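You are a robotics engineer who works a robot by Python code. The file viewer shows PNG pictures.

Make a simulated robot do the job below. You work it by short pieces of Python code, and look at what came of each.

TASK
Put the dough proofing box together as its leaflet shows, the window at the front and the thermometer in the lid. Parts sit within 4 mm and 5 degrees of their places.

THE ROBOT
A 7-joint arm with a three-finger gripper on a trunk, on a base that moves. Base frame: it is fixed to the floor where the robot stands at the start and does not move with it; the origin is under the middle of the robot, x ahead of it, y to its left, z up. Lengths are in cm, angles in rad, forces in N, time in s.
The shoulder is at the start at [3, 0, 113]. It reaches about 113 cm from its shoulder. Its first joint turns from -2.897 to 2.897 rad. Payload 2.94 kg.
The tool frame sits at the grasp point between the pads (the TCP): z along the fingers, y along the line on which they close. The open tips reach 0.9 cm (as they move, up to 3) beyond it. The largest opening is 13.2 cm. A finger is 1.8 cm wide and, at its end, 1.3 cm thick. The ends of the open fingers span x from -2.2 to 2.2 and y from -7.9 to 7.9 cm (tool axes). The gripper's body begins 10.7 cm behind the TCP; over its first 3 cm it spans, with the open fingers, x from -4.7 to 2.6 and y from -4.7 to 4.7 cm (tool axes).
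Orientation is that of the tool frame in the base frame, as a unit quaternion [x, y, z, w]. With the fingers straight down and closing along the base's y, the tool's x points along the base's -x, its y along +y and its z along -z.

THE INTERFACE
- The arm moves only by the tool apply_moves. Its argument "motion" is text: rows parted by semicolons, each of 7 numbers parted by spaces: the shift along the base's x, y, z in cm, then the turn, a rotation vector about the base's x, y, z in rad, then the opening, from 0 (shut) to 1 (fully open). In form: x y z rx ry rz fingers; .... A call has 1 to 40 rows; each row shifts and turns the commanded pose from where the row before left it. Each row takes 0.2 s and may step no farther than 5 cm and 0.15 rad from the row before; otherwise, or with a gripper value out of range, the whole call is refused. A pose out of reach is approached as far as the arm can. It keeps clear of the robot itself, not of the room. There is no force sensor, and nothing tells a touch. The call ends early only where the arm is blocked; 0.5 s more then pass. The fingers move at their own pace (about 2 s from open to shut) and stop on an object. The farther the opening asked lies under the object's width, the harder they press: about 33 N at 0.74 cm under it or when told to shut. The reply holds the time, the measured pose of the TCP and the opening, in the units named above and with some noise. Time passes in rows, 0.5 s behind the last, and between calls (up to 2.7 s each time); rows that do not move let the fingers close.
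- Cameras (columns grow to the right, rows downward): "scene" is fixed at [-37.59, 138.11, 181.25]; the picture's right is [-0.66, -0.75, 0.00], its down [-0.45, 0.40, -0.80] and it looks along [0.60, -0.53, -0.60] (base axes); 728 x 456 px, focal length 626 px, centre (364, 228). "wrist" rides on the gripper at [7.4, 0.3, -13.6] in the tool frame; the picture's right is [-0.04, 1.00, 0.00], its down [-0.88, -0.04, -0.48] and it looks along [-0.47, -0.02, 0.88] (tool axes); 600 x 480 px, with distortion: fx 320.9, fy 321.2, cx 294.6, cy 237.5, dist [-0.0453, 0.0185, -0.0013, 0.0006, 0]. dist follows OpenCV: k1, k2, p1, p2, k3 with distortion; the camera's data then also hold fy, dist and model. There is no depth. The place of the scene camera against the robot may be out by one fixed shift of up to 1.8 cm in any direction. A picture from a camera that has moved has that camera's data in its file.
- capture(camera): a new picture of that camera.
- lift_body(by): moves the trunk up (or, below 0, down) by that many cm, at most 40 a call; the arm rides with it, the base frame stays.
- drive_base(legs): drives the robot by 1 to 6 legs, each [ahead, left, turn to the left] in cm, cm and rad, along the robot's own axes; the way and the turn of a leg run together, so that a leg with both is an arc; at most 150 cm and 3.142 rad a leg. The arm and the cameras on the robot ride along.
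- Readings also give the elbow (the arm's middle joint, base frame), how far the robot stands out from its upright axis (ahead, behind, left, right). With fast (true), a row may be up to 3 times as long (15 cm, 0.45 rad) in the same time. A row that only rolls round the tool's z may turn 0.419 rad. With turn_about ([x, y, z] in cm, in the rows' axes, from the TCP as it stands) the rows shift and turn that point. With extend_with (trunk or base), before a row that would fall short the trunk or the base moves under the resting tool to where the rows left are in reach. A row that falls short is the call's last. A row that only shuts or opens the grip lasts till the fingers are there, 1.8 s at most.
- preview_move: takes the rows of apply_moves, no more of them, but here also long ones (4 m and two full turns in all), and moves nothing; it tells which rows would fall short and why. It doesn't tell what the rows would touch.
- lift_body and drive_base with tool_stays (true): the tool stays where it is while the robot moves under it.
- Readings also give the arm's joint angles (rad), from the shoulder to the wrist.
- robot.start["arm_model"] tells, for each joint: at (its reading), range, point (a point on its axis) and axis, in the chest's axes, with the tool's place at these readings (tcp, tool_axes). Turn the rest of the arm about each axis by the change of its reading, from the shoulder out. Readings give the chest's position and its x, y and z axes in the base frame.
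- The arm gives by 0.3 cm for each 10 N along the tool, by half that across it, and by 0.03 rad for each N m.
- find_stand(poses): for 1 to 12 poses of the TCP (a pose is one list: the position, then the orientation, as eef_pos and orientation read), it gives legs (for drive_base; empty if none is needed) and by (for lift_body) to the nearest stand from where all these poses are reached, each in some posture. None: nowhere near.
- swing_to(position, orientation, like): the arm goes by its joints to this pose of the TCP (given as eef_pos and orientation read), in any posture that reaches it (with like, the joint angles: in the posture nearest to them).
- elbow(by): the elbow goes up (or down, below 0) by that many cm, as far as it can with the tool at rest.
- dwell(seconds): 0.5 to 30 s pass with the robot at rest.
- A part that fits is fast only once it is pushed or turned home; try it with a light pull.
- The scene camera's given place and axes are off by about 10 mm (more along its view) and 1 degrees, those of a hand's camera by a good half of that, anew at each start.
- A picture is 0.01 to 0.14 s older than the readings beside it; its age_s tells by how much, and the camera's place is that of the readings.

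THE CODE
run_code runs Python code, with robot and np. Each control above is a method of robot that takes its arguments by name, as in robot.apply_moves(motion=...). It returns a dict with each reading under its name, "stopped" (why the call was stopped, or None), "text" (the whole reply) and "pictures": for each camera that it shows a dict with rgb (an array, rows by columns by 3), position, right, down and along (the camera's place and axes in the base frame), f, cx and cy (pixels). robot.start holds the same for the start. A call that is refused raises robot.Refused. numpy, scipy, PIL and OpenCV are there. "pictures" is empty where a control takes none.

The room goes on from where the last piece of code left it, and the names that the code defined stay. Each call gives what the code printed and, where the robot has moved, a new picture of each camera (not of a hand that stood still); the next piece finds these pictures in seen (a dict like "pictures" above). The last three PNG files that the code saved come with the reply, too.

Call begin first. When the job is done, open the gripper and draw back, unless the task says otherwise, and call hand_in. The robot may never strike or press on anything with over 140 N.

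Request:
begin()

```text
The code runs in /workdir/runs/start0.
t: 0.0
eef_pos: [5.52, 40.4, 107.28]
orientation: [0.0, 1.0, -0.001, 0.0]
opening: 13.2
joint angles: [-1.51, -0.333, 0.653, 1.848, 0.0, 0.97, 1.51]
elbow: [3.2, 3.82, 154.46]
trunk travel left (down, up): [-19.4, 34.6]
robot x, y, heading: [0.17, 0.38, -0.003]
stands out: [27.0, 27.0, 49.3, 27.0]
chest position: [0.02, 0.34, 112.84]
chest axes: [[1.0, 0.0, -0.0007], [0.0, 1.0, -0.003], [0.0007, 0.003, 1.0]]
at 0 s; pictures: scene, wrist
```

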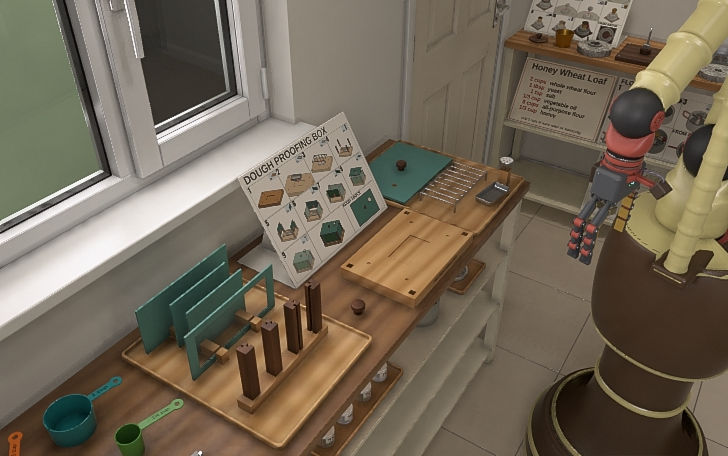

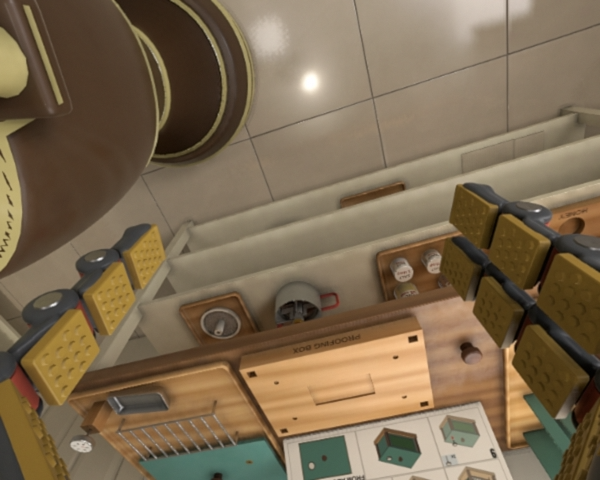

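```python
from PIL import Image
import cv2, json
s=robot.start
for k,v in s.items():
    if k!='pictures': print(k, v)
for c,p in s['pictures'].items():
    print(c,{k:v for k,v in p.items() if k!='rgb'})
im=Image.fromarray(s['pictures']['scene']['rgb'])
im.crop((220,90,540,330)).resize((1280,960),Image.LANCZOS).save('a.png')
im.crop((100,230,400,456)).resize((1200,904),Image.LANCZOS).save('b.png')
```

```text
stopped None
text t: 0.0
eef_pos: [5.52, 40.4, 107.28]
orientation: [0.0, 1.0, -0.001, 0.0]
opening: 13.2
joint angles: [-1.51, -0.333, 0.653, 1.848, 0.0, 0.97, 1.51]
elbow: [3.2, 3.82, 154.46]
trunk travel left (down, up): [-19.4, 34.6]
robot x, y, heading: [0.17, 0.38, -0.003]
stands out: [27.0, 27.0, 49.3, 27.0]
chest position: [0.02, 0.34, 112.84]
chest axes: [[1.0, 0.0, -0.0007], [0.0, 1.0, -0.003], [0.0007, 0.003, 1.0]]
t 0.0
eef_pos [5.52, 40.4, 107.28]
orientation [0.0, 1.0, -0.001, 0.0]
opening 13.2
joint angles [-1.51, -0.333, 0.653, 1.848, 0.0, 0.97, 1.51]
elbow [3.2, 3.82, 154.46]
trunk travel left (down, up) [-19.4, 34.6]
robot x, y, heading [0.17, 0.38, -0.003]
stands out [27.0, 27.0, 49.3, 27.0]
chest position [0.02, 0.34, 112.84]
chest axes [[1.0, 0.0, -0.0007], [0.0, 1.0, -0.003], [0.0007, 0.003, 1.0]]
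arm_model {'at': [-1.51023, -0.33301, 0.65275, 1.849, 0.00017, 0.97075, 1.51006], 'range': [[-2.86234, 2.86234], [-1.46608, 2.05949], [-0.45379, 1.65806], [0.03491, 2.56563], [-2.86234, 2.86234], [-2.00713, 2.00713], [-3.00197, 3.00197]], 'point': [[2.94, -0.29, -17.69], [2.93, -0.34, 0.11], [2.47, -7.7, 21.22], [3.12, 3.19, 41.17], [3.93, 16.44, 37.21], [5.34, 39.64, 21.48], [5.35, 39.68, 14.48]], 'axis': [[0.0007, 0.003, -1.0], [-0.9982, 0.0606, -0.0005], [-0.9982, 0.0606, -0.0005], [-0.9982, 0.0606, -0.0005], [0.0505, 0.8267, -0.5604], [-0.9982, 0.0607, -0.0004], [0.0007, 0.0051, -1.0]], 'slides': [False, False, False, False, False, False, False], 'tcp': [5.36, 39.78, -5.32], 'tool_axes': [[-1.0, 0.0, -0.0007], [0.0, 1.0, 0.0051], [0.0007, 0.0051, -1.0]]}
scene {'position': array([-37.59, 138.11, 181.25]), 'right': array([-0.6635, -0.7482,  0.    ]), 'down': array([-0.4455,  0.3951, -0.8034]), 'along': array([ 0.6011, -0.533 , -0.5955]), 'f': 626.4, 'cx': 364.0, 'cy': 228.0, 'age_s': 0.059}
wrist {'position': array([ -1.84,  40.8 , 120.92]), 'right': array([ 4.280e-02,  9.991e-01, -2.000e-04]), 'down': array([ 0.8788, -0.0376,  0.4758]), 'along': array([ 0.4753, -0.0205, -0.8796]), 'f': 320.9, 'cx': 294.6, 'cy': 237.5, 'fy': 321.2, 'dist': array([-0.0453,  0.0185, -0.0013,  0.0006,  0.    ]), 'model': 'radial', 'age_s': 0.026}
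at 0 s; pictures: a.png, b.png
```

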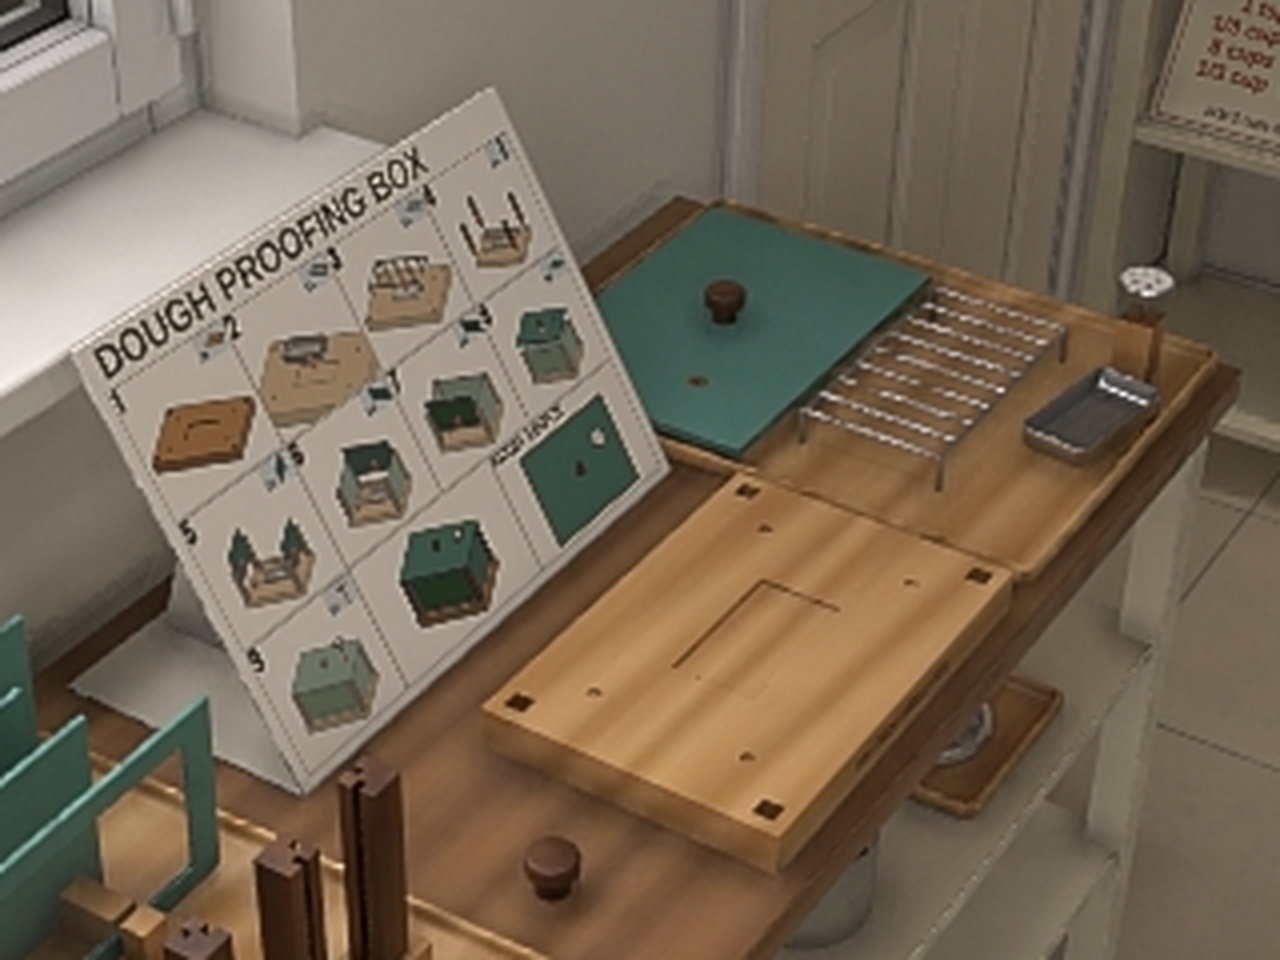

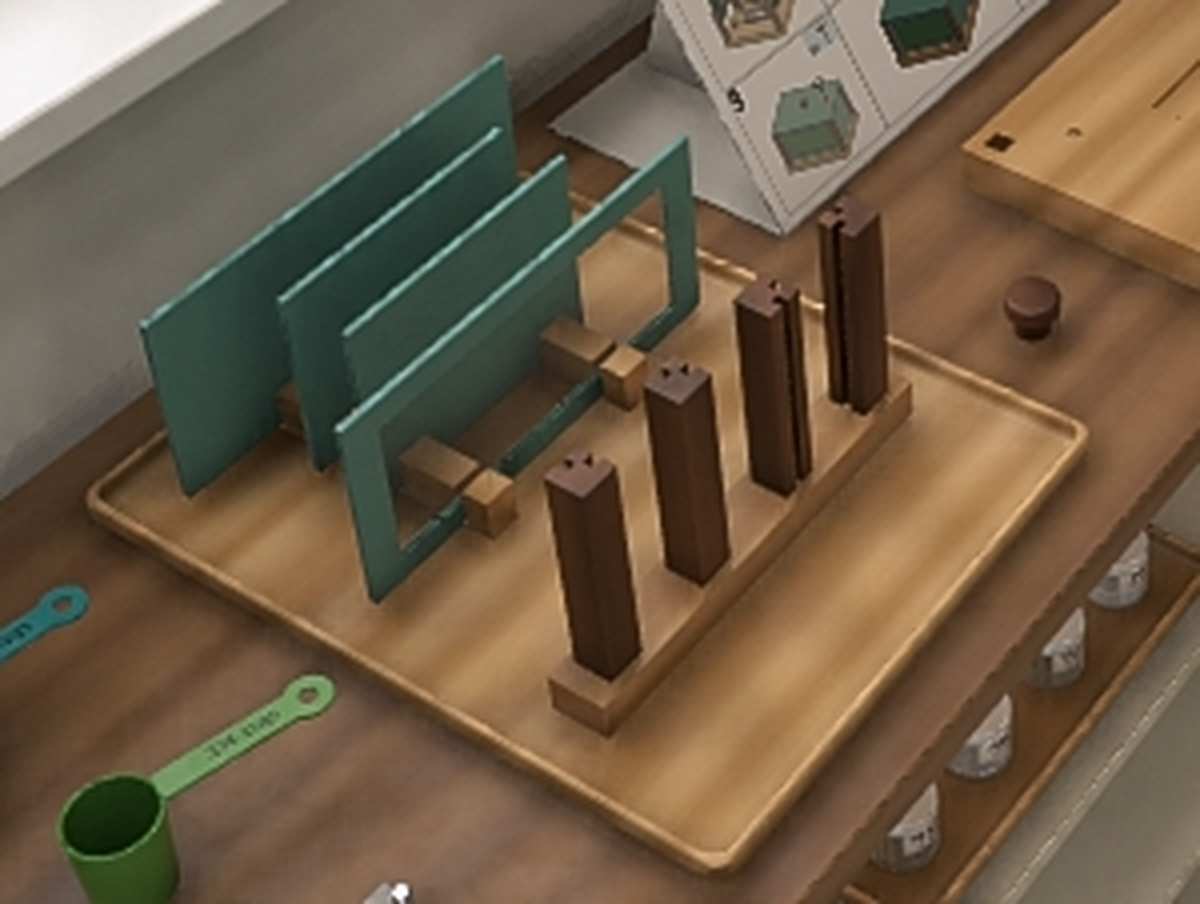

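```python
from scipy.spatial.transform import Rotation as Rot
np.set_printoptions(precision=3,suppress=True,linewidth=150)
def Rcam(p): return np.array([p['right'],p['down'],p['along']]).T
def ray(p,u,v):
    if 'dist' in p:
        K=np.array([[p['f'],0,p['cx']],[0,p['fy'],p['cy']],[0,0,1]])
        x,y=cv2.undistortPoints(np.array([[[u,v]]],float),K,np.array(p['dist']))[0,0]
    else:
        x,y=(u-p['cx'])/p['f'],(v-p['cy'])/p['f']
    d=Rcam(p)@np.array([x,y,1.]); return np.array(p['position'],float),d/np.linalg.norm(d)
def proj(p,X):
    X=np.atleast_2d(np.array(X,float)); c=(X-p['position'])@Rcam(p)
    x=c[:,0]/c[:,2]; y=c[:,1]/c[:,2]
    if 'dist' in p:
        k1,k2,p1,p2,k3=p['dist']; r2=x*x+y*y; s=1+k1*r2+k2*r2*r2+k3*r2**3
        x,y=x*s+2*p1*x*y+p2*(r2+2*x*x), y*s+p1*(r2+2*y*y)+2*p2*x*y
        return np.c_[p['f']*x+p['cx'],p['fy']*y+p['cy']]
    return np.c_[p['f']*x+p['cx'],p['f']*y+p['cy']]
def onz(p,u,v,z):
    o,d=ray(p,u,v); return o+d*(z-o[2])/d[2]
def tri(obs):
    A=np.zeros((3,3));b=np.zeros(3);rs=[]
    for p,u,v in obs:
        o,d=ray(p,u,v);M=np.eye(3)-np.outer(d,d);A+=M;b+=M@o;rs.append((o,M))
    X=np.linalg.solve(A,b); return X,[round(float(np.linalg.norm(M@(X-o))),2) for o,M in rs]
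S0=s['pictures']['scene'];W0=s['pictures']['wrist']
print(tri([(S0,358,304),(W0,472,355)]))
print(tri([(S0,412,292),(W0,413,339)]))
print(tri([(S0,465,234),(W0,252,374)]))
print(tri([(S0,350,265),(W0,425,404)]))
print(tri([(S0,506,160),(W0,81,445)]))
for n,(u,v) in dict(leafBL=(296,287),leafBR=(387,207),trayc=(280,446),tray2=(371,337),tray3=(122,355),edge=(529,183),lid=(405,203),post=(255,400)).items(): print(n,onz(S0,u,v,85))
```

```text
(array([42.313, 69.438, 82.418]), [0.78, 0.78])
(array([36.381, 58.106, 83.565]), [0.99, 0.99])
(array([42.754, 32.024, 83.977]), [1.14, 1.14])
(array([52.976, 62.617, 83.837]), [0.96, 0.96])
(array([52.956,  2.458, 90.058]), [1.08, 1.08])
leafBL [52.923 78.659 85.   ]
leafBR [62.572 40.988 85.   ]
trayc [ 21.257 105.646  85.   ]
tray2 [29.975 76.246 85.   ]
tray3 [ 59.767 117.316  85.   ]
edge [44.44   2.363 85.   ]
lid [60.713 36.    85.   ]
post [ 32.493 103.399  85.   ]
at 0 s; pictures: none, as the robot has not moved
```

```python
last={'r':robot.start}
def upd(r):
    last['r']=r
    if r.get('stopped'): print('STOPPED:',r['stopped'])
    return r
def pose():
    r=last['r']; return np.array(r['eef_pos'],float),Rot.from_quat(r['orientation'])
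G={'g':1.0}
def Rdown(yaw=0,tilt=0,roll=0):
    # yaw about base z; tilt>0 swings the fingers toward the (yawed) +x
    return Rot.from_euler('z',yaw)*Rot.from_euler('y',-tilt)*Rot.from_euler('x',roll)*Rot.from_quat([0,1,0,0])
def rows_to(dp,rv,g,step=4.0,astep=0.12):
    n=int(max(1,np.ceil(np.linalg.norm(dp)/step),np.ceil(np.linalg.norm(rv)/astep)))
    return [list(np.array(dp)/n)+list(np.array(rv)/n)+[g]]*n
def fmt(rows): return '; '.join(' '.join('%.5f'%x for x in r) for r in rows)
def run(rows,**k):
    r=None
    for i in range(0,len(rows),40):
        r=upd(robot.apply_moves(motion=fmt(rows[i:i+40]),**k))
        if r.get('stopped'): break
    return r
def st():
    r=last['r'];print('t',r['t'],'pos',r['eef_pos'],'q',r['orientation'],'open',r['opening'],'J',r['joint angles'])
def goto(p=None,R=None,step=4.0,astep=0.12,**k):
    p0,R0=pose()
    dp=np.zeros(3) if p is None else np.array(p,float)-p0
    rv=np.zeros(3) if R is None else (R*R0.inv()).as_rotvec()
    return run(rows_to(dp,rv,G['g'],step,astep),**k)
def prev(p,R):
    p0,R0=pose(); rv=(R*R0.inv()).as_rotvec()
    print(robot.preview_move(motion=fmt([list(np.array(p)-p0)+list(rv)+[G['g']]]))['text'])
P={}
def cap(name=None,cam='wrist'):
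    r=robot.capture(camera=cam); p=r['pictures'][cam]
    if name: P[name]=p
    return p
def show(p,fn='a.png',box=None,sc=2,rot=False):
    im=Image.fromarray(p['rgb'] if isinstance(p,dict) else p)
    if box: im=im.crop(box)
    im=im.resize((int(im.width*sc),int(im.height*sc)),Image.BICUBIC)
    if rot: im=im.rotate(180)
    im.save(fn)
prev([40,50,115],Rdown(0.25))
r=goto([5.5,42,118]); r=goto([38,50,118],Rdown(0.25)); print(r['text']); print(r.keys(), r['pictures'].keys())
```

```text
every row is in reach
t: 4.9
eef_pos: [38.3, 49.75, 117.94]
orientation: [-0.126, 0.992, -0.001, 0.001]
opening: 13.2
joint angles: [-0.956, 0.164, 0.408, 1.255, -0.003, 1.307, 0.705]
elbow: [14.12, 15.88, 151.68]
joints allow a turn about the tool's z of: [2.269, -3.665]
trunk travel left (down, up): [-19.4, 34.6]
robot x, y, heading: [0.17, 0.38, -0.003]
stands out: [44.0, 27.0, 58.9, 27.0]
chest position: [0.37, 0.42, 112.88]
chest axes: [[1.0, -0.0001, -0.0029], [0.0001, 1.0, -0.0044], [0.0029, 0.0044, 1.0]]
dict_keys(['stopped', 'text', 't', 'eef_pos', 'orientation', 'opening', 'joint angles', 'elbow', "joints allow a turn about the tool's z of", 'trunk travel left (down, up)', 'robot x, y, heading', 'stands out', 'chest position', 'chest axes', 'pictures']) dict_keys([])
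at 5 s; pictures: scene, wrist
```

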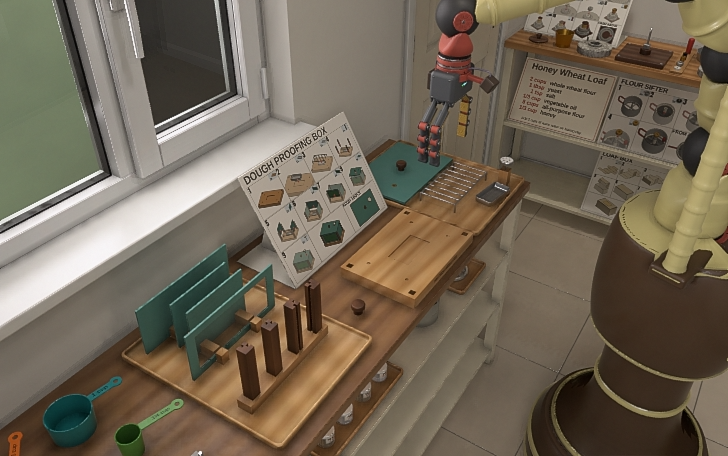

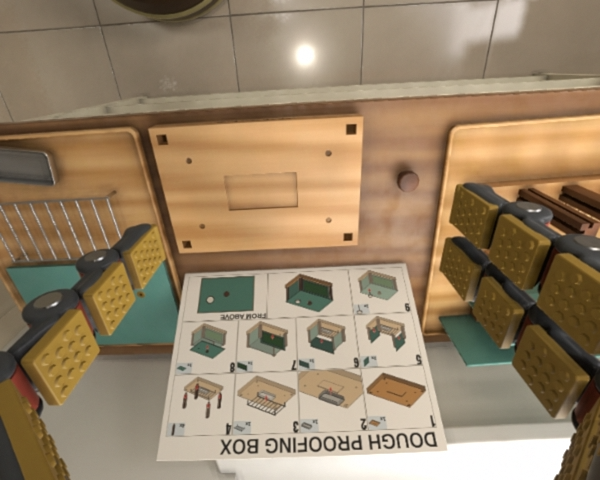

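```python
P['w1']=seen['wrist']; P['s1']=seen['scene']
w=P['w1']
print(tri([(S0,296,287),(w,406,264)]))
print(tri([(S0,387,207),(w,185,274)]))
print(tri([(S0,238,178),(w,447,449)]))
print(tri([(S0,343,112),(w,157,460)]))
print(tri([(S0,412,292),(w,351,129)]))
print(tri([(S0,465,234),(w,162,139)]))
print(tri([(S0,350,265),(w,348,237)]))
print(tri([(S0,407,213),(w,187,244)]))
```

```text
(array([58.696, 75.562, 80.128]), [0.9, 0.9])
(array([70.813, 34.12 , 78.472]), [1.07, 1.07])
(array([ 72.531,  79.082, 106.231]), [0.79, 0.79])
(array([ 82.178,  39.585, 106.747]), [1.15, 1.15])
(array([37.092, 57.799, 81.998]), [0.75, 0.75])
(array([44.987, 29.582, 80.184]), [0.62, 0.62])
(array([54.166, 62.343, 82.495]), [0.95, 0.95])
(array([62.18 , 34.759, 81.033]), [1.04, 1.04])
at 5 s; pictures: none, as the robot has not moved
```

```python
CAM=np.array([7.4,0.3,-13.6])
def camgoto(c,R,**k): return goto(np.array(c)-R.apply(CAM),R,**k)
R=Rdown(0.25,0.55)
c=np.array([47.5,51.5,108])
print(c-R.apply(CAM)); prev(c-R.apply(CAM),R)
goto([42,50,116],R); camgoto(c,R); st()
p=cap('leaf1'); show(p,'a.png',sc=2.5,rot=True)
```

```text
[ 60.574  54.529 100.274]
every row is in reach
t 9.7 pos [60.75, 55.06, 100.13] q [-0.12, 0.955, 0.035, 0.267] open 13.2 J [-0.862, 0.417, 0.578, 1.14, -0.546, 0.609, 1.004]
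at 10 s; pictures: scene, wrist, a.png
```

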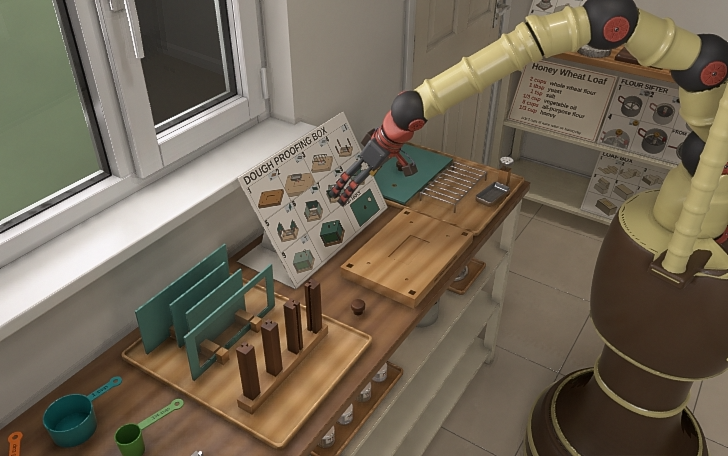

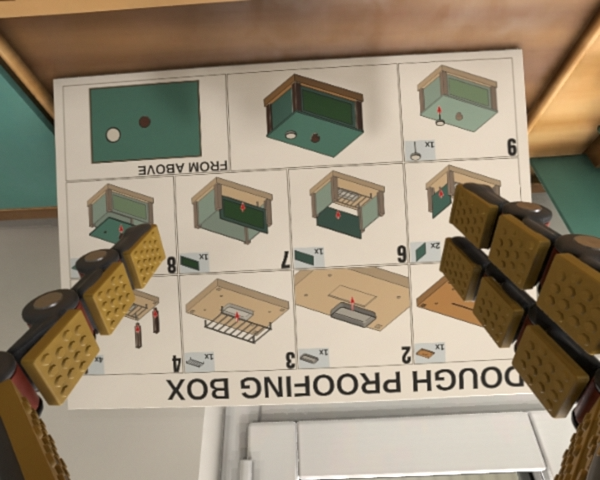

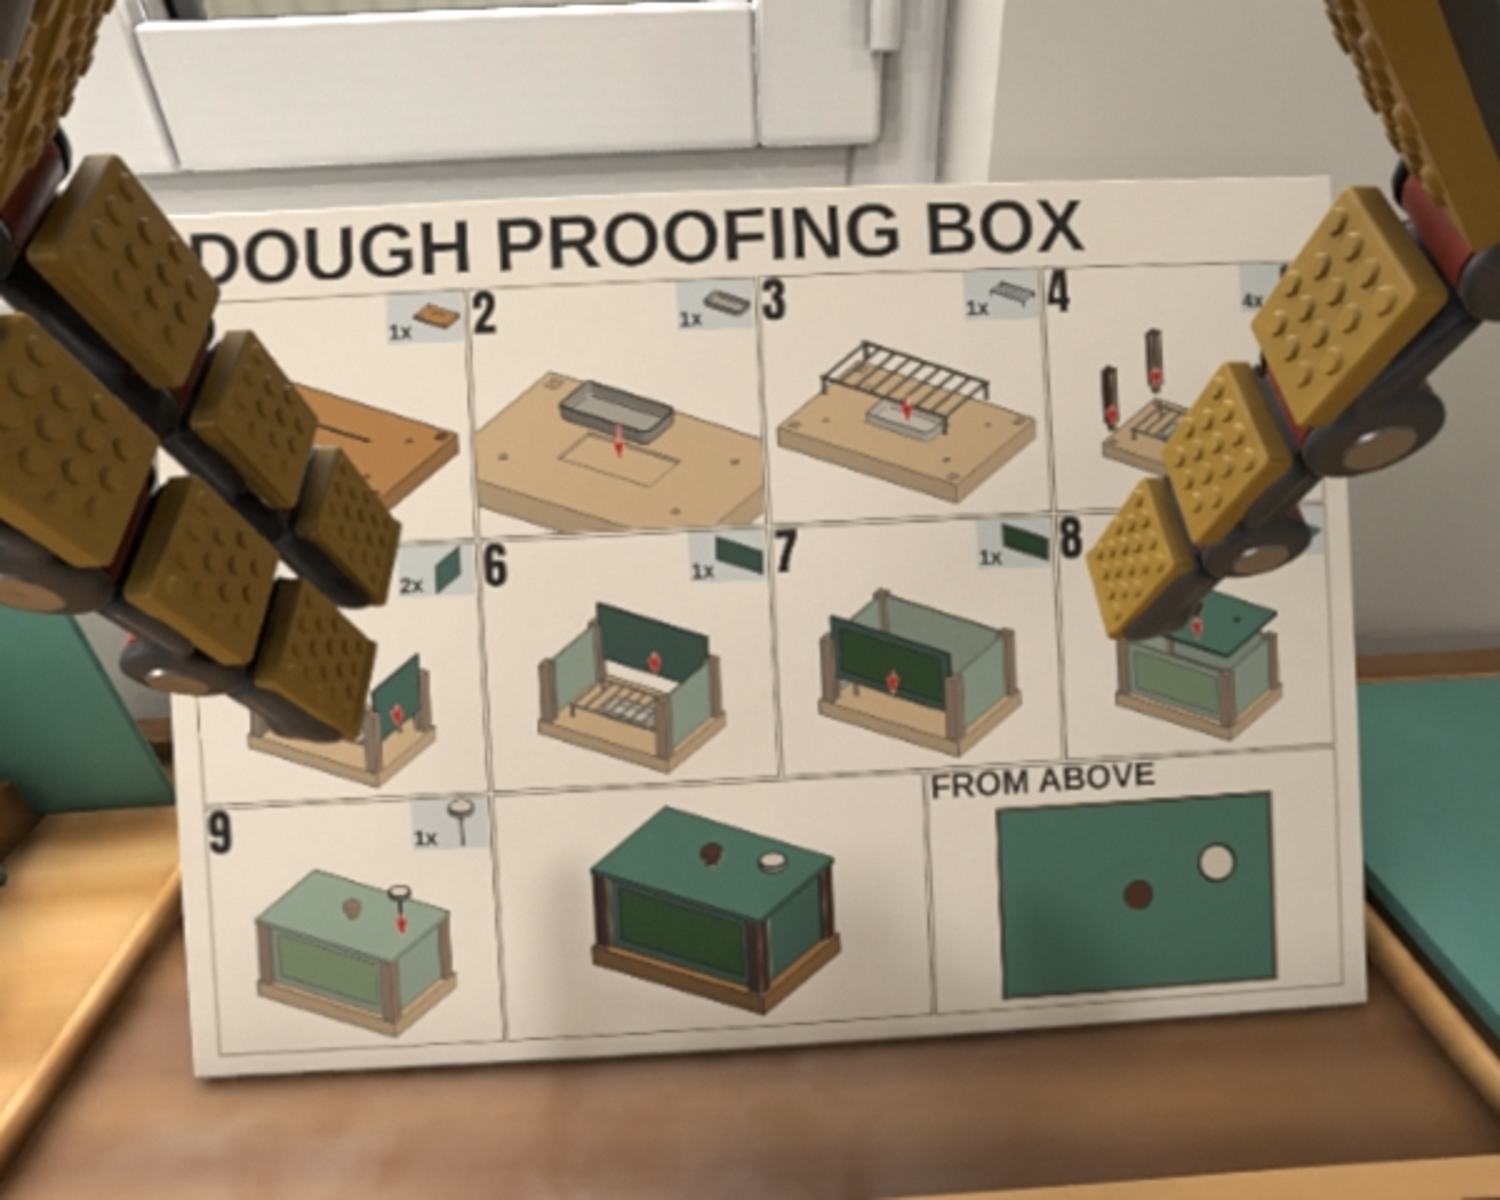

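```python
a0=0.28
U=np.array([np.cos(a0),np.sin(a0),0]);V=np.array([-np.sin(a0),np.cos(a0),0]);Z=np.array([0,0,1.])
R=Rdown(a0,0.55)
camgoto(c+V*13+U*5+Z*1,R); p=cap('leaf2'); show(p,'a.png',box=(150,100,450,450),sc=4,rot=True)
camgoto(c-V*13+U*5+Z*1,R); p=cap('leaf3'); show(p,'b.png',box=(150,100,450,450),sc=4,rot=True)
st()
```

```text
t 13.6 pos [68.86, 43.9, 101.07] q [-0.135, 0.953, 0.039, 0.27] open 13.2 J [-0.653, 0.368, 0.571, 1.216, -0.408, 0.494, 0.682]
at 14 s; pictures: scene, wrist, a.png, b.png
```

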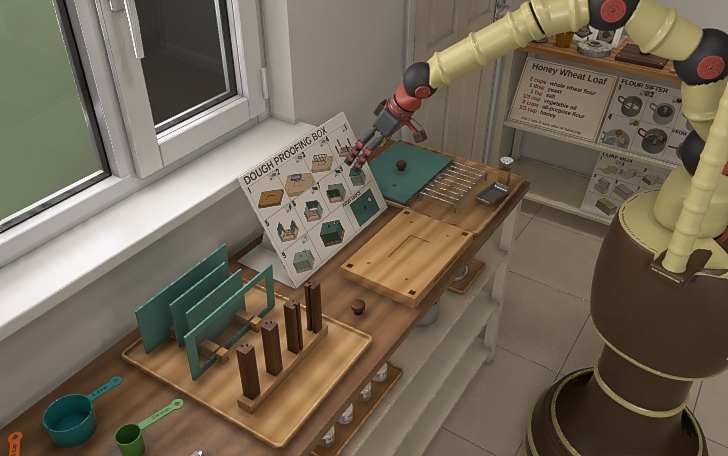

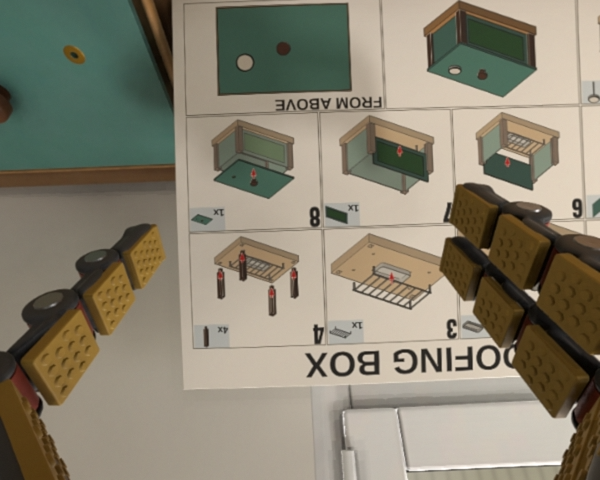

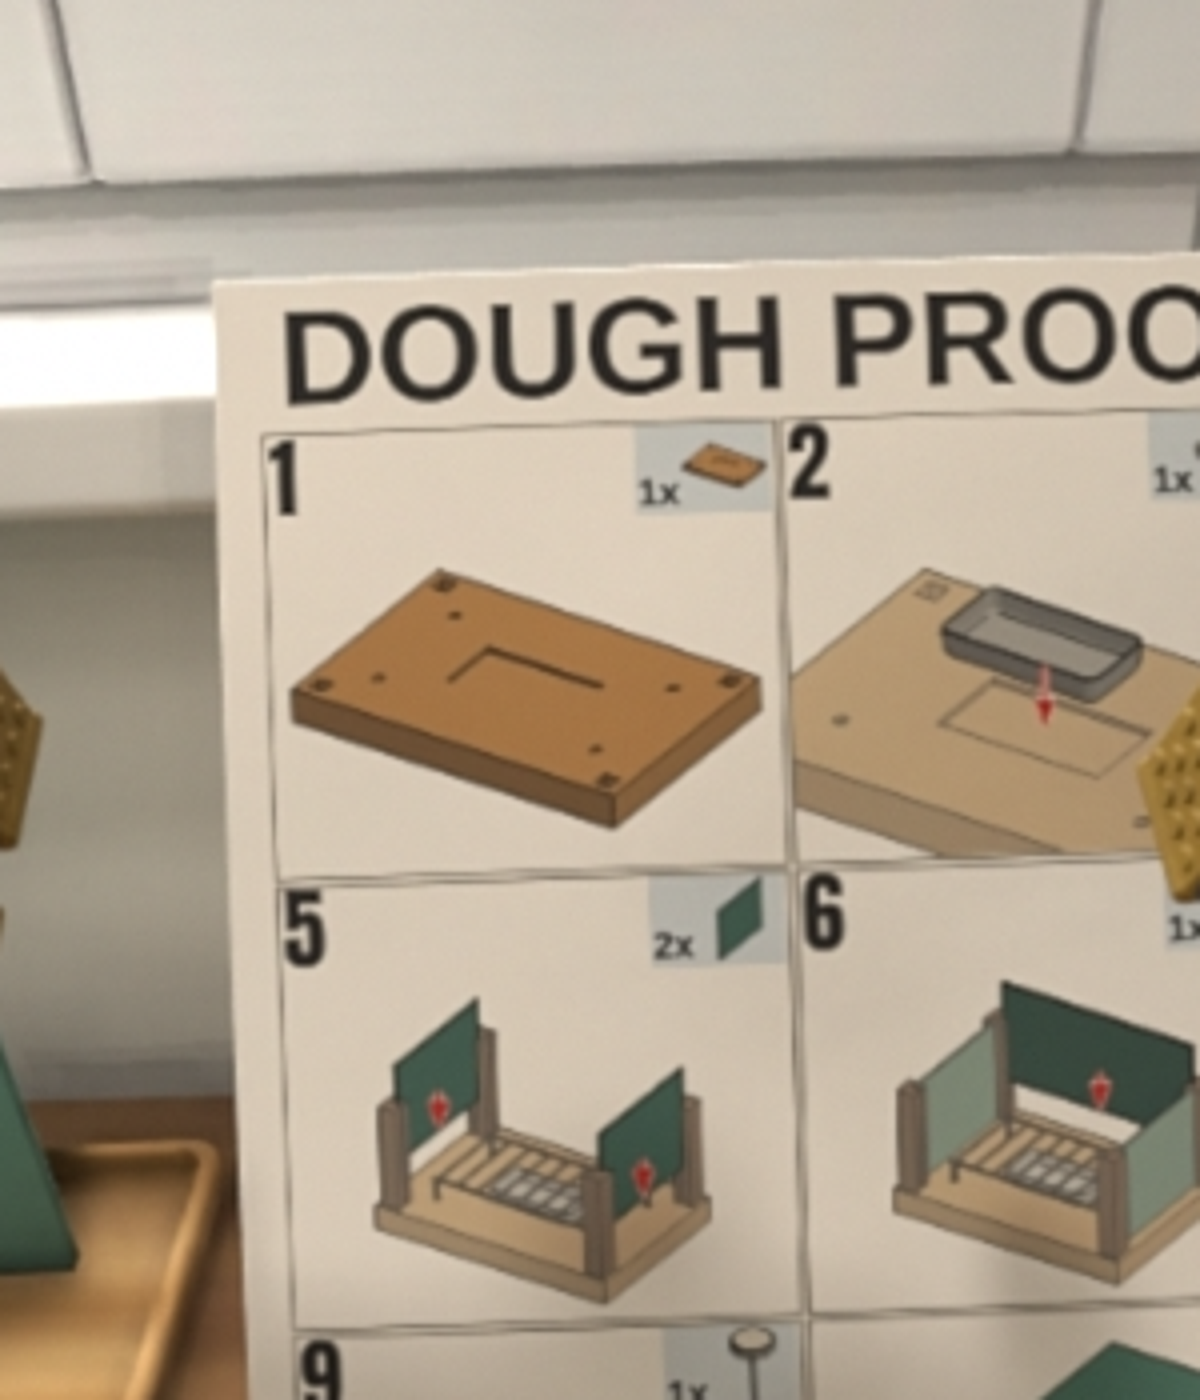

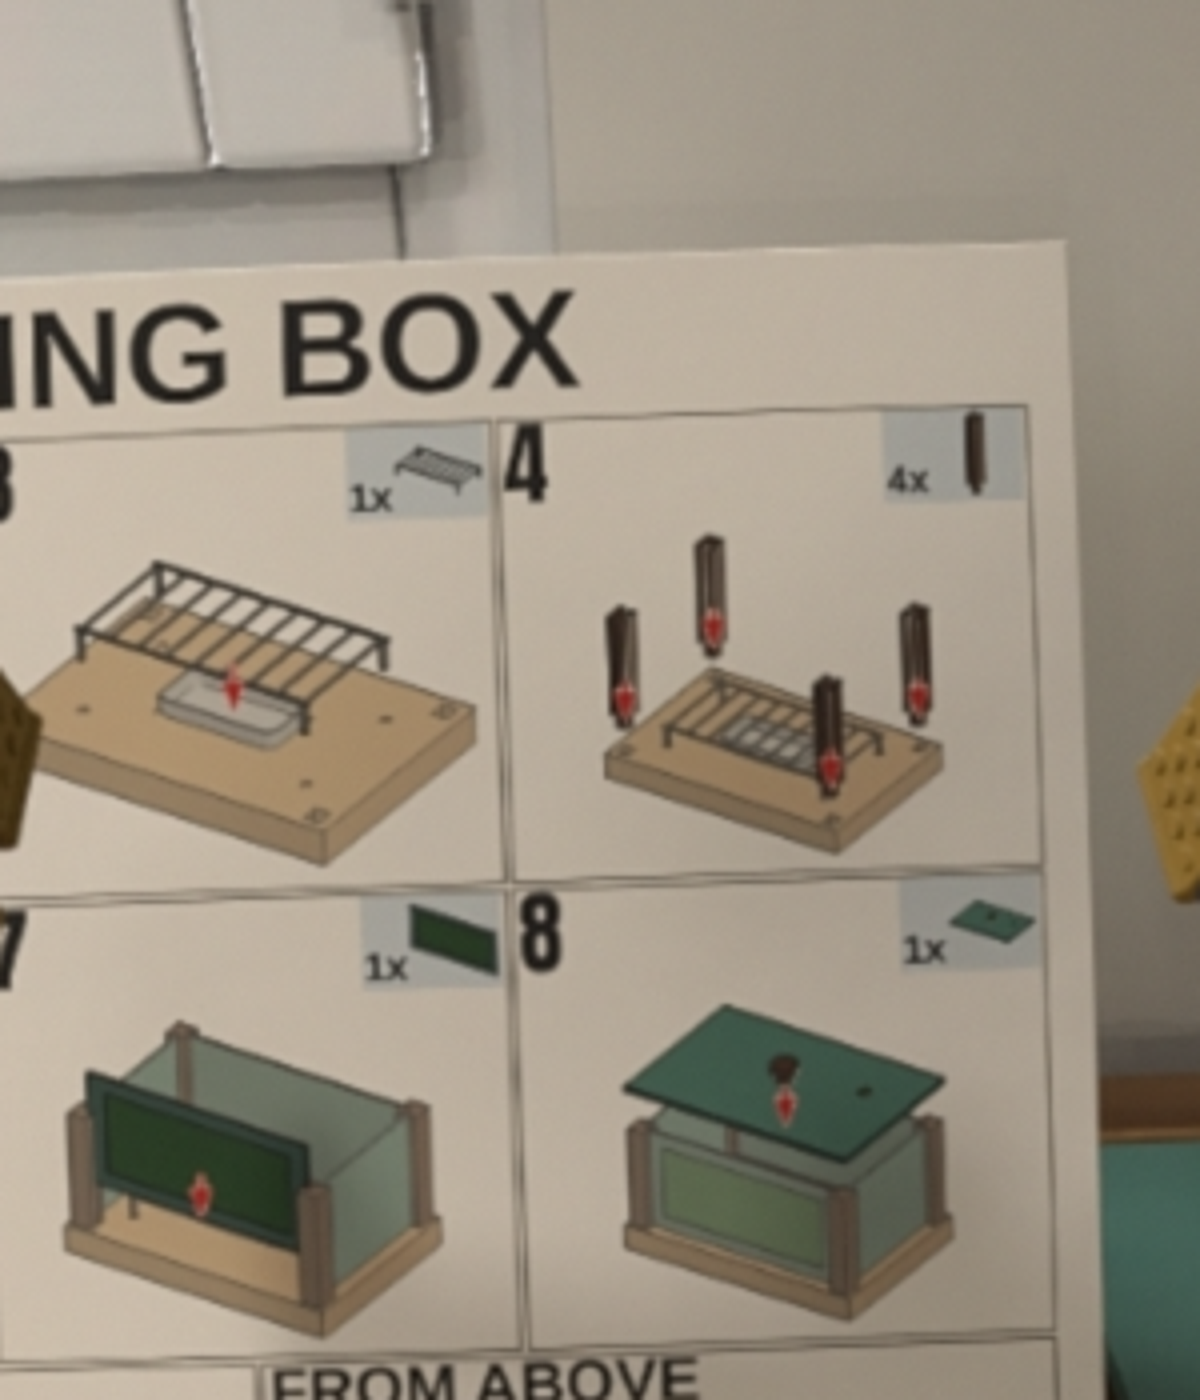

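```python
goto([50,40,115],Rdown(a0,0.2)); goto([40,5,120],Rdown(0)); st()
r=upd(robot.drive_base(legs=[[-4,25,0],[0,24,0.28]])); print(r['text'])
```

```text
t 18.6 pos [39.86, 5.42, 120.19] q [-0.004, 1.0, 0.003, 0.002] open 13.2 J [-0.134, -0.396, 0.428, 1.852, 0.007, 1.251, 0.127]
t: 22.8
eef_pos: [29.45, 64.07, 120.1]
orientation: [-0.143, 0.99, 0.0, -0.002]
opening: 13.2
joint angles: [-0.138, -0.391, 0.426, 1.848, 0.002, 1.26, 0.131]
elbow: [-7.58, 47.62, 155.78]
trunk travel left (down, up): [-19.4, 34.6]
robot x, y, heading: [-7.54, 48.21, 0.279]
stands out: [44.7, 28.8, 30.6, 27.0]
chest position: [-7.14, 48.32, 112.84]
chest axes: [[0.9611, 0.2761, -0.002], [-0.2761, 0.9611, -0.0011], [0.0016, 0.0016, 1.0]]
at 23 s; pictures: scene, wrist
```

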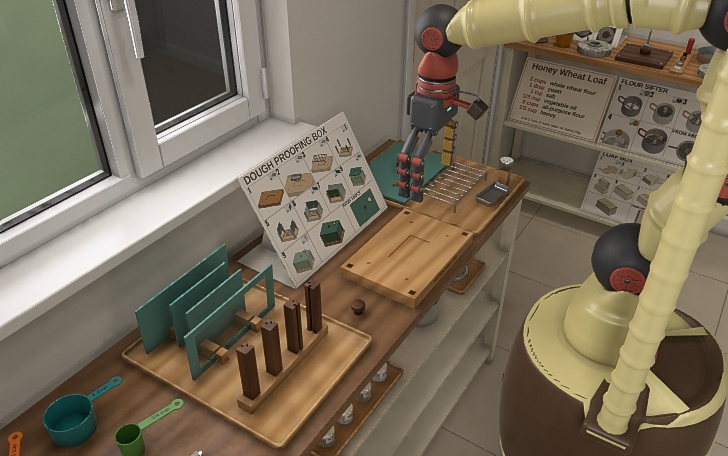

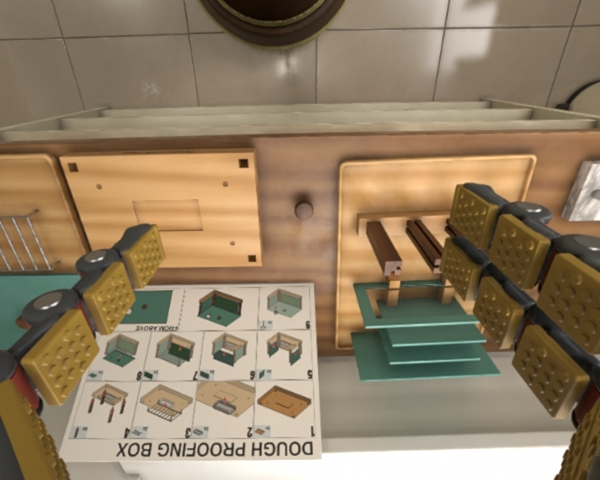

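```python
r=upd(robot.drive_base(legs=[[6,0,0]])); print(r['robot x, y, heading'])
CAL=[]
def still(n=1):
    return upd(robot.apply_moves(motion=fmt([[0]*6+[G['g']]]*n)))
def snap(name=None):
    r=robot.capture(camera='wrist'); p=r['pictures']['wrist']
    p['rd']={k:v for k,v in r.items() if k not in('pictures',)}
    if name: P[name]=p
    return p
def lookat(T,dist,yaw,tilt,roll=0,off=0.0):
    R=Rdown(yaw,tilt,roll); al=R.apply([-0.47,-0.02,0.88]); c=np.array(T)-al*dist
    return c-R.apply(CAM),R
T=np.array([49.5,46,82])
p_,R_=lookat(T,35,a0,-0.2); print(p_); goto(p_,R_); still(); p=snap(); CAL.append(p); print(p['rd']); print({k:v for k,v in p.items() if k not in('rgb','rd')})
for i in range(4):
    r=robot.dwell(seconds=0.5); print(r['eef_pos'],r['orientation'],r['joint angles'])
```

```text
[-1.29, 49.71, 0.282]
[ 44.149  44.878 100.655]
{'stopped': None, 'text': 'taken', 'taken': ''}
{'position': array([ 39.8 ,  43.96, 115.28]), 'right': array([-0.232,  0.973, -0.004]), 'down': array([0.93 , 0.223, 0.293]), 'along': array([ 0.286,  0.064, -0.956]), 'f': 320.9, 'cx': 294.6, 'cy': 237.5, 'fy': 321.2, 'dist': array([-0.045,  0.018, -0.001,  0.001,  0.   ]), 'model': 'radial', 'age_s': 0.035}
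[44.34, 44.95, 100.49] [-0.138, 0.985, -0.011, -0.099] [0.374, -0.033, 0.602, 1.747, -0.079, 1.011, -0.321]
[44.33, 44.95, 100.49] [-0.138, 0.985, -0.011, -0.099] [0.374, -0.033, 0.602, 1.747, -0.079, 1.011, -0.321]
[44.33, 44.95, 100.49] [-0.138, 0.985, -0.011, -0.099] [0.374, -0.033, 0.602, 1.747, -0.079, 1.011, -0.321]
[44.33, 44.95, 100.49] [-0.138, 0.985, -0.011, -0.099] [0.374, -0.033, 0.602, 1.747, -0.079, 1.011, -0.321]
at 30 s; pictures: scene, wrist
```

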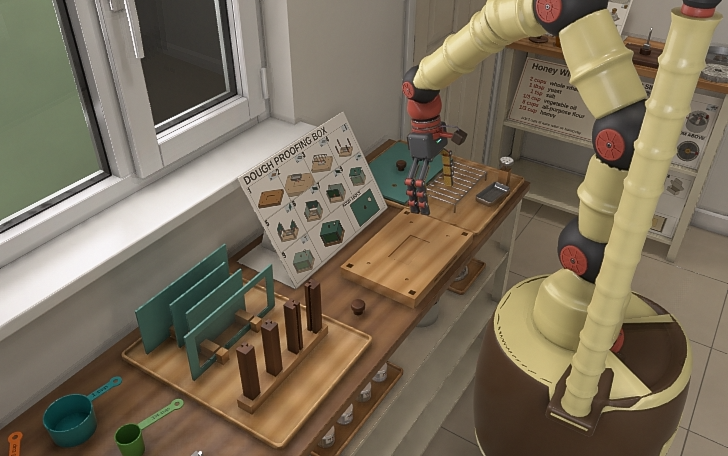

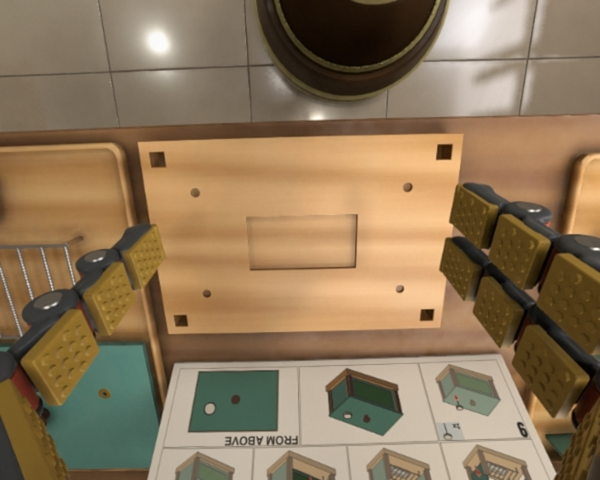

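```python
def snap(name=None):
    p=robot.capture(camera='wrist')['pictures']['wrist']
    p['tp'],p['tR']=pose()
    if name: P[name]=p
    return p
CAL[0]['tp'],CAL[0]['tR']=pose()
views=[(40,a0,0,0),(42,a0,0.25,0),(38,a0,-0.45,0),(40,a0,-0.1,0.3),(40,a0,-0.1,-0.3),(40,a0+0.8,-0.1,0),(40,a0+1.57,-0.1,0),(36,a0+1.57,-0.35,0),(42,a0+2.3,-0.15,0),(40,a0+0.8,-0.3,0),(40,a0-0.8,-0.1,0),(40,a0-1.57,-0.1,0),(36,a0-1.57,-0.35,0),(44,a0-2.3,-0.2,0)]
for v in views:
    p_,R_=lookat(T,*v); print(v,p_)
```

```text
(40, 0.28, 0, 0) [ 38.406  43.33  103.6  ]
(42, 0.28, 0.25, 0) [ 32.306  41.618 101.581]
(38, 0.28, -0.45, 0) [ 48.615  46.224 104.415]
(40, 0.28, -0.1, 0.3) [ 42.225  37.763 103.817]
(40, 0.28, -0.1, -0.3) [ 38.668  50.024 103.523]
(40, 1.08, -0.1, 0) [ 44.729  38.133 104.63 ]
(40, 1.85, -0.1, 0) [ 51.551  37.031 104.63 ]
(36, 1.85, -0.35, 0) [ 49.852  43.247 102.248]
(42, 2.58, -0.15, 0) [ 56.585  40.904 106.942]
(40, 1.08, -0.3, 0) [ 46.934  42.26  106.004]
(40, -0.52, -0.1, 0) [ 41.776  50.999 104.63 ]
(40, -1.29, -0.1, 0) [ 47.435  54.965 104.63 ]
(36, -1.29, -0.35, 0) [ 49.143  48.752 102.248]
(44, -2.0199999999999996, -0.2, 0) [ 53.507  52.977 109.258]
at 30 s; pictures: none, as the robot has not moved
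```

```python
for i,v in enumerate(views):
    p_,R_=lookat(T,*v)
    if i==10: goto([42,46,105],Rdown(a0,-0.1))
    r=goto(p_,R_); still(2); CAL.append(snap()); print(np.array(r['eef_pos'])-p_, r['joint angles'])
goto([47,50,107],Rdown(a0-1.0,-0.1)); goto([42,46,107],Rdown(a0,0))
def sheet(ps,fn,cols=3,sc=0.8,rot=False):
    ims=[Image.fromarray(p['rgb'] if isinstance(p,dict) else p) for p in ps]
    w,h=int(ims[0].width*sc),int(ims[0].height*sc); rows=(len(ims)+cols-1)//cols
    o=Image.new('RGB',(w*cols,h*rows))
    for i,im in enumerate(ims):
        im=im.resize((w,h),Image.BICUBIC)
        o.paste(im.rotate(180) if rot else im,((i%cols)*w,(i//cols)*h))
    o.save(fn)
sheet(CAL,'a.png',4,0.65)
```

```text
[-0.346 -0.13   0.38 ] [0.482, -0.326, 0.613, 1.991, -0.005, 0.859, -0.473]
[-0.206  0.072  0.079] [0.705, -0.578, 0.684, 2.232, 0.283, 0.634, -0.925]
[ 0.265  0.056 -0.085] [0.302, 0.218, 0.475, 1.497, -0.131, 1.381, -0.246]
[-0.145  0.137 -0.187] [0.691, -0.016, 0.55, 1.728, 0.187, 1.15, -0.78]
[ 0.202 -0.164  0.097] [0.084, -0.281, 0.621, 1.974, -0.387, 0.934, 0.152]
[-0.259  0.177 -0.16 ] [0.508, -0.105, 0.518, 1.834, -0.119, 0.918, -1.227]
[ 0.299 -0.061  0.06 ] [0.506, 0.028, 0.483, 1.695, -0.105, 0.894, -2.012]
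[-0.172 -0.157 -0.128] [0.251, -0.082, 0.583, 1.826, -0.494, 0.782, -1.477]
[ 0.055 -0.094 -0.012] [0.431, 0.061, 0.424, 1.674, -0.079, 0.845, -2.686]
[-0.034  0.03  -0.064] [0.305, -0.016, 0.487, 1.747, -0.311, 1.079, -0.934]
[-0.116  0.101  0.04 ] [0.302, -0.171, 0.529, 1.901, 0.058, 0.967, 0.468]
[-0.065  0.175 -0.07 ] [0.244, -0.072, 0.511, 1.799, 0.122, 0.934, 1.248]
[0.347 0.118 0.022] [0.494, 0.07, 0.522, 1.691, 0.363, 1.054, 0.873]
[-0.207 -0.097 -0.248] [0.335, -0.019, 0.436, 1.716, 0.229, 0.946, 1.838]
at 74 s; pictures: scene, wrist, a.png
```

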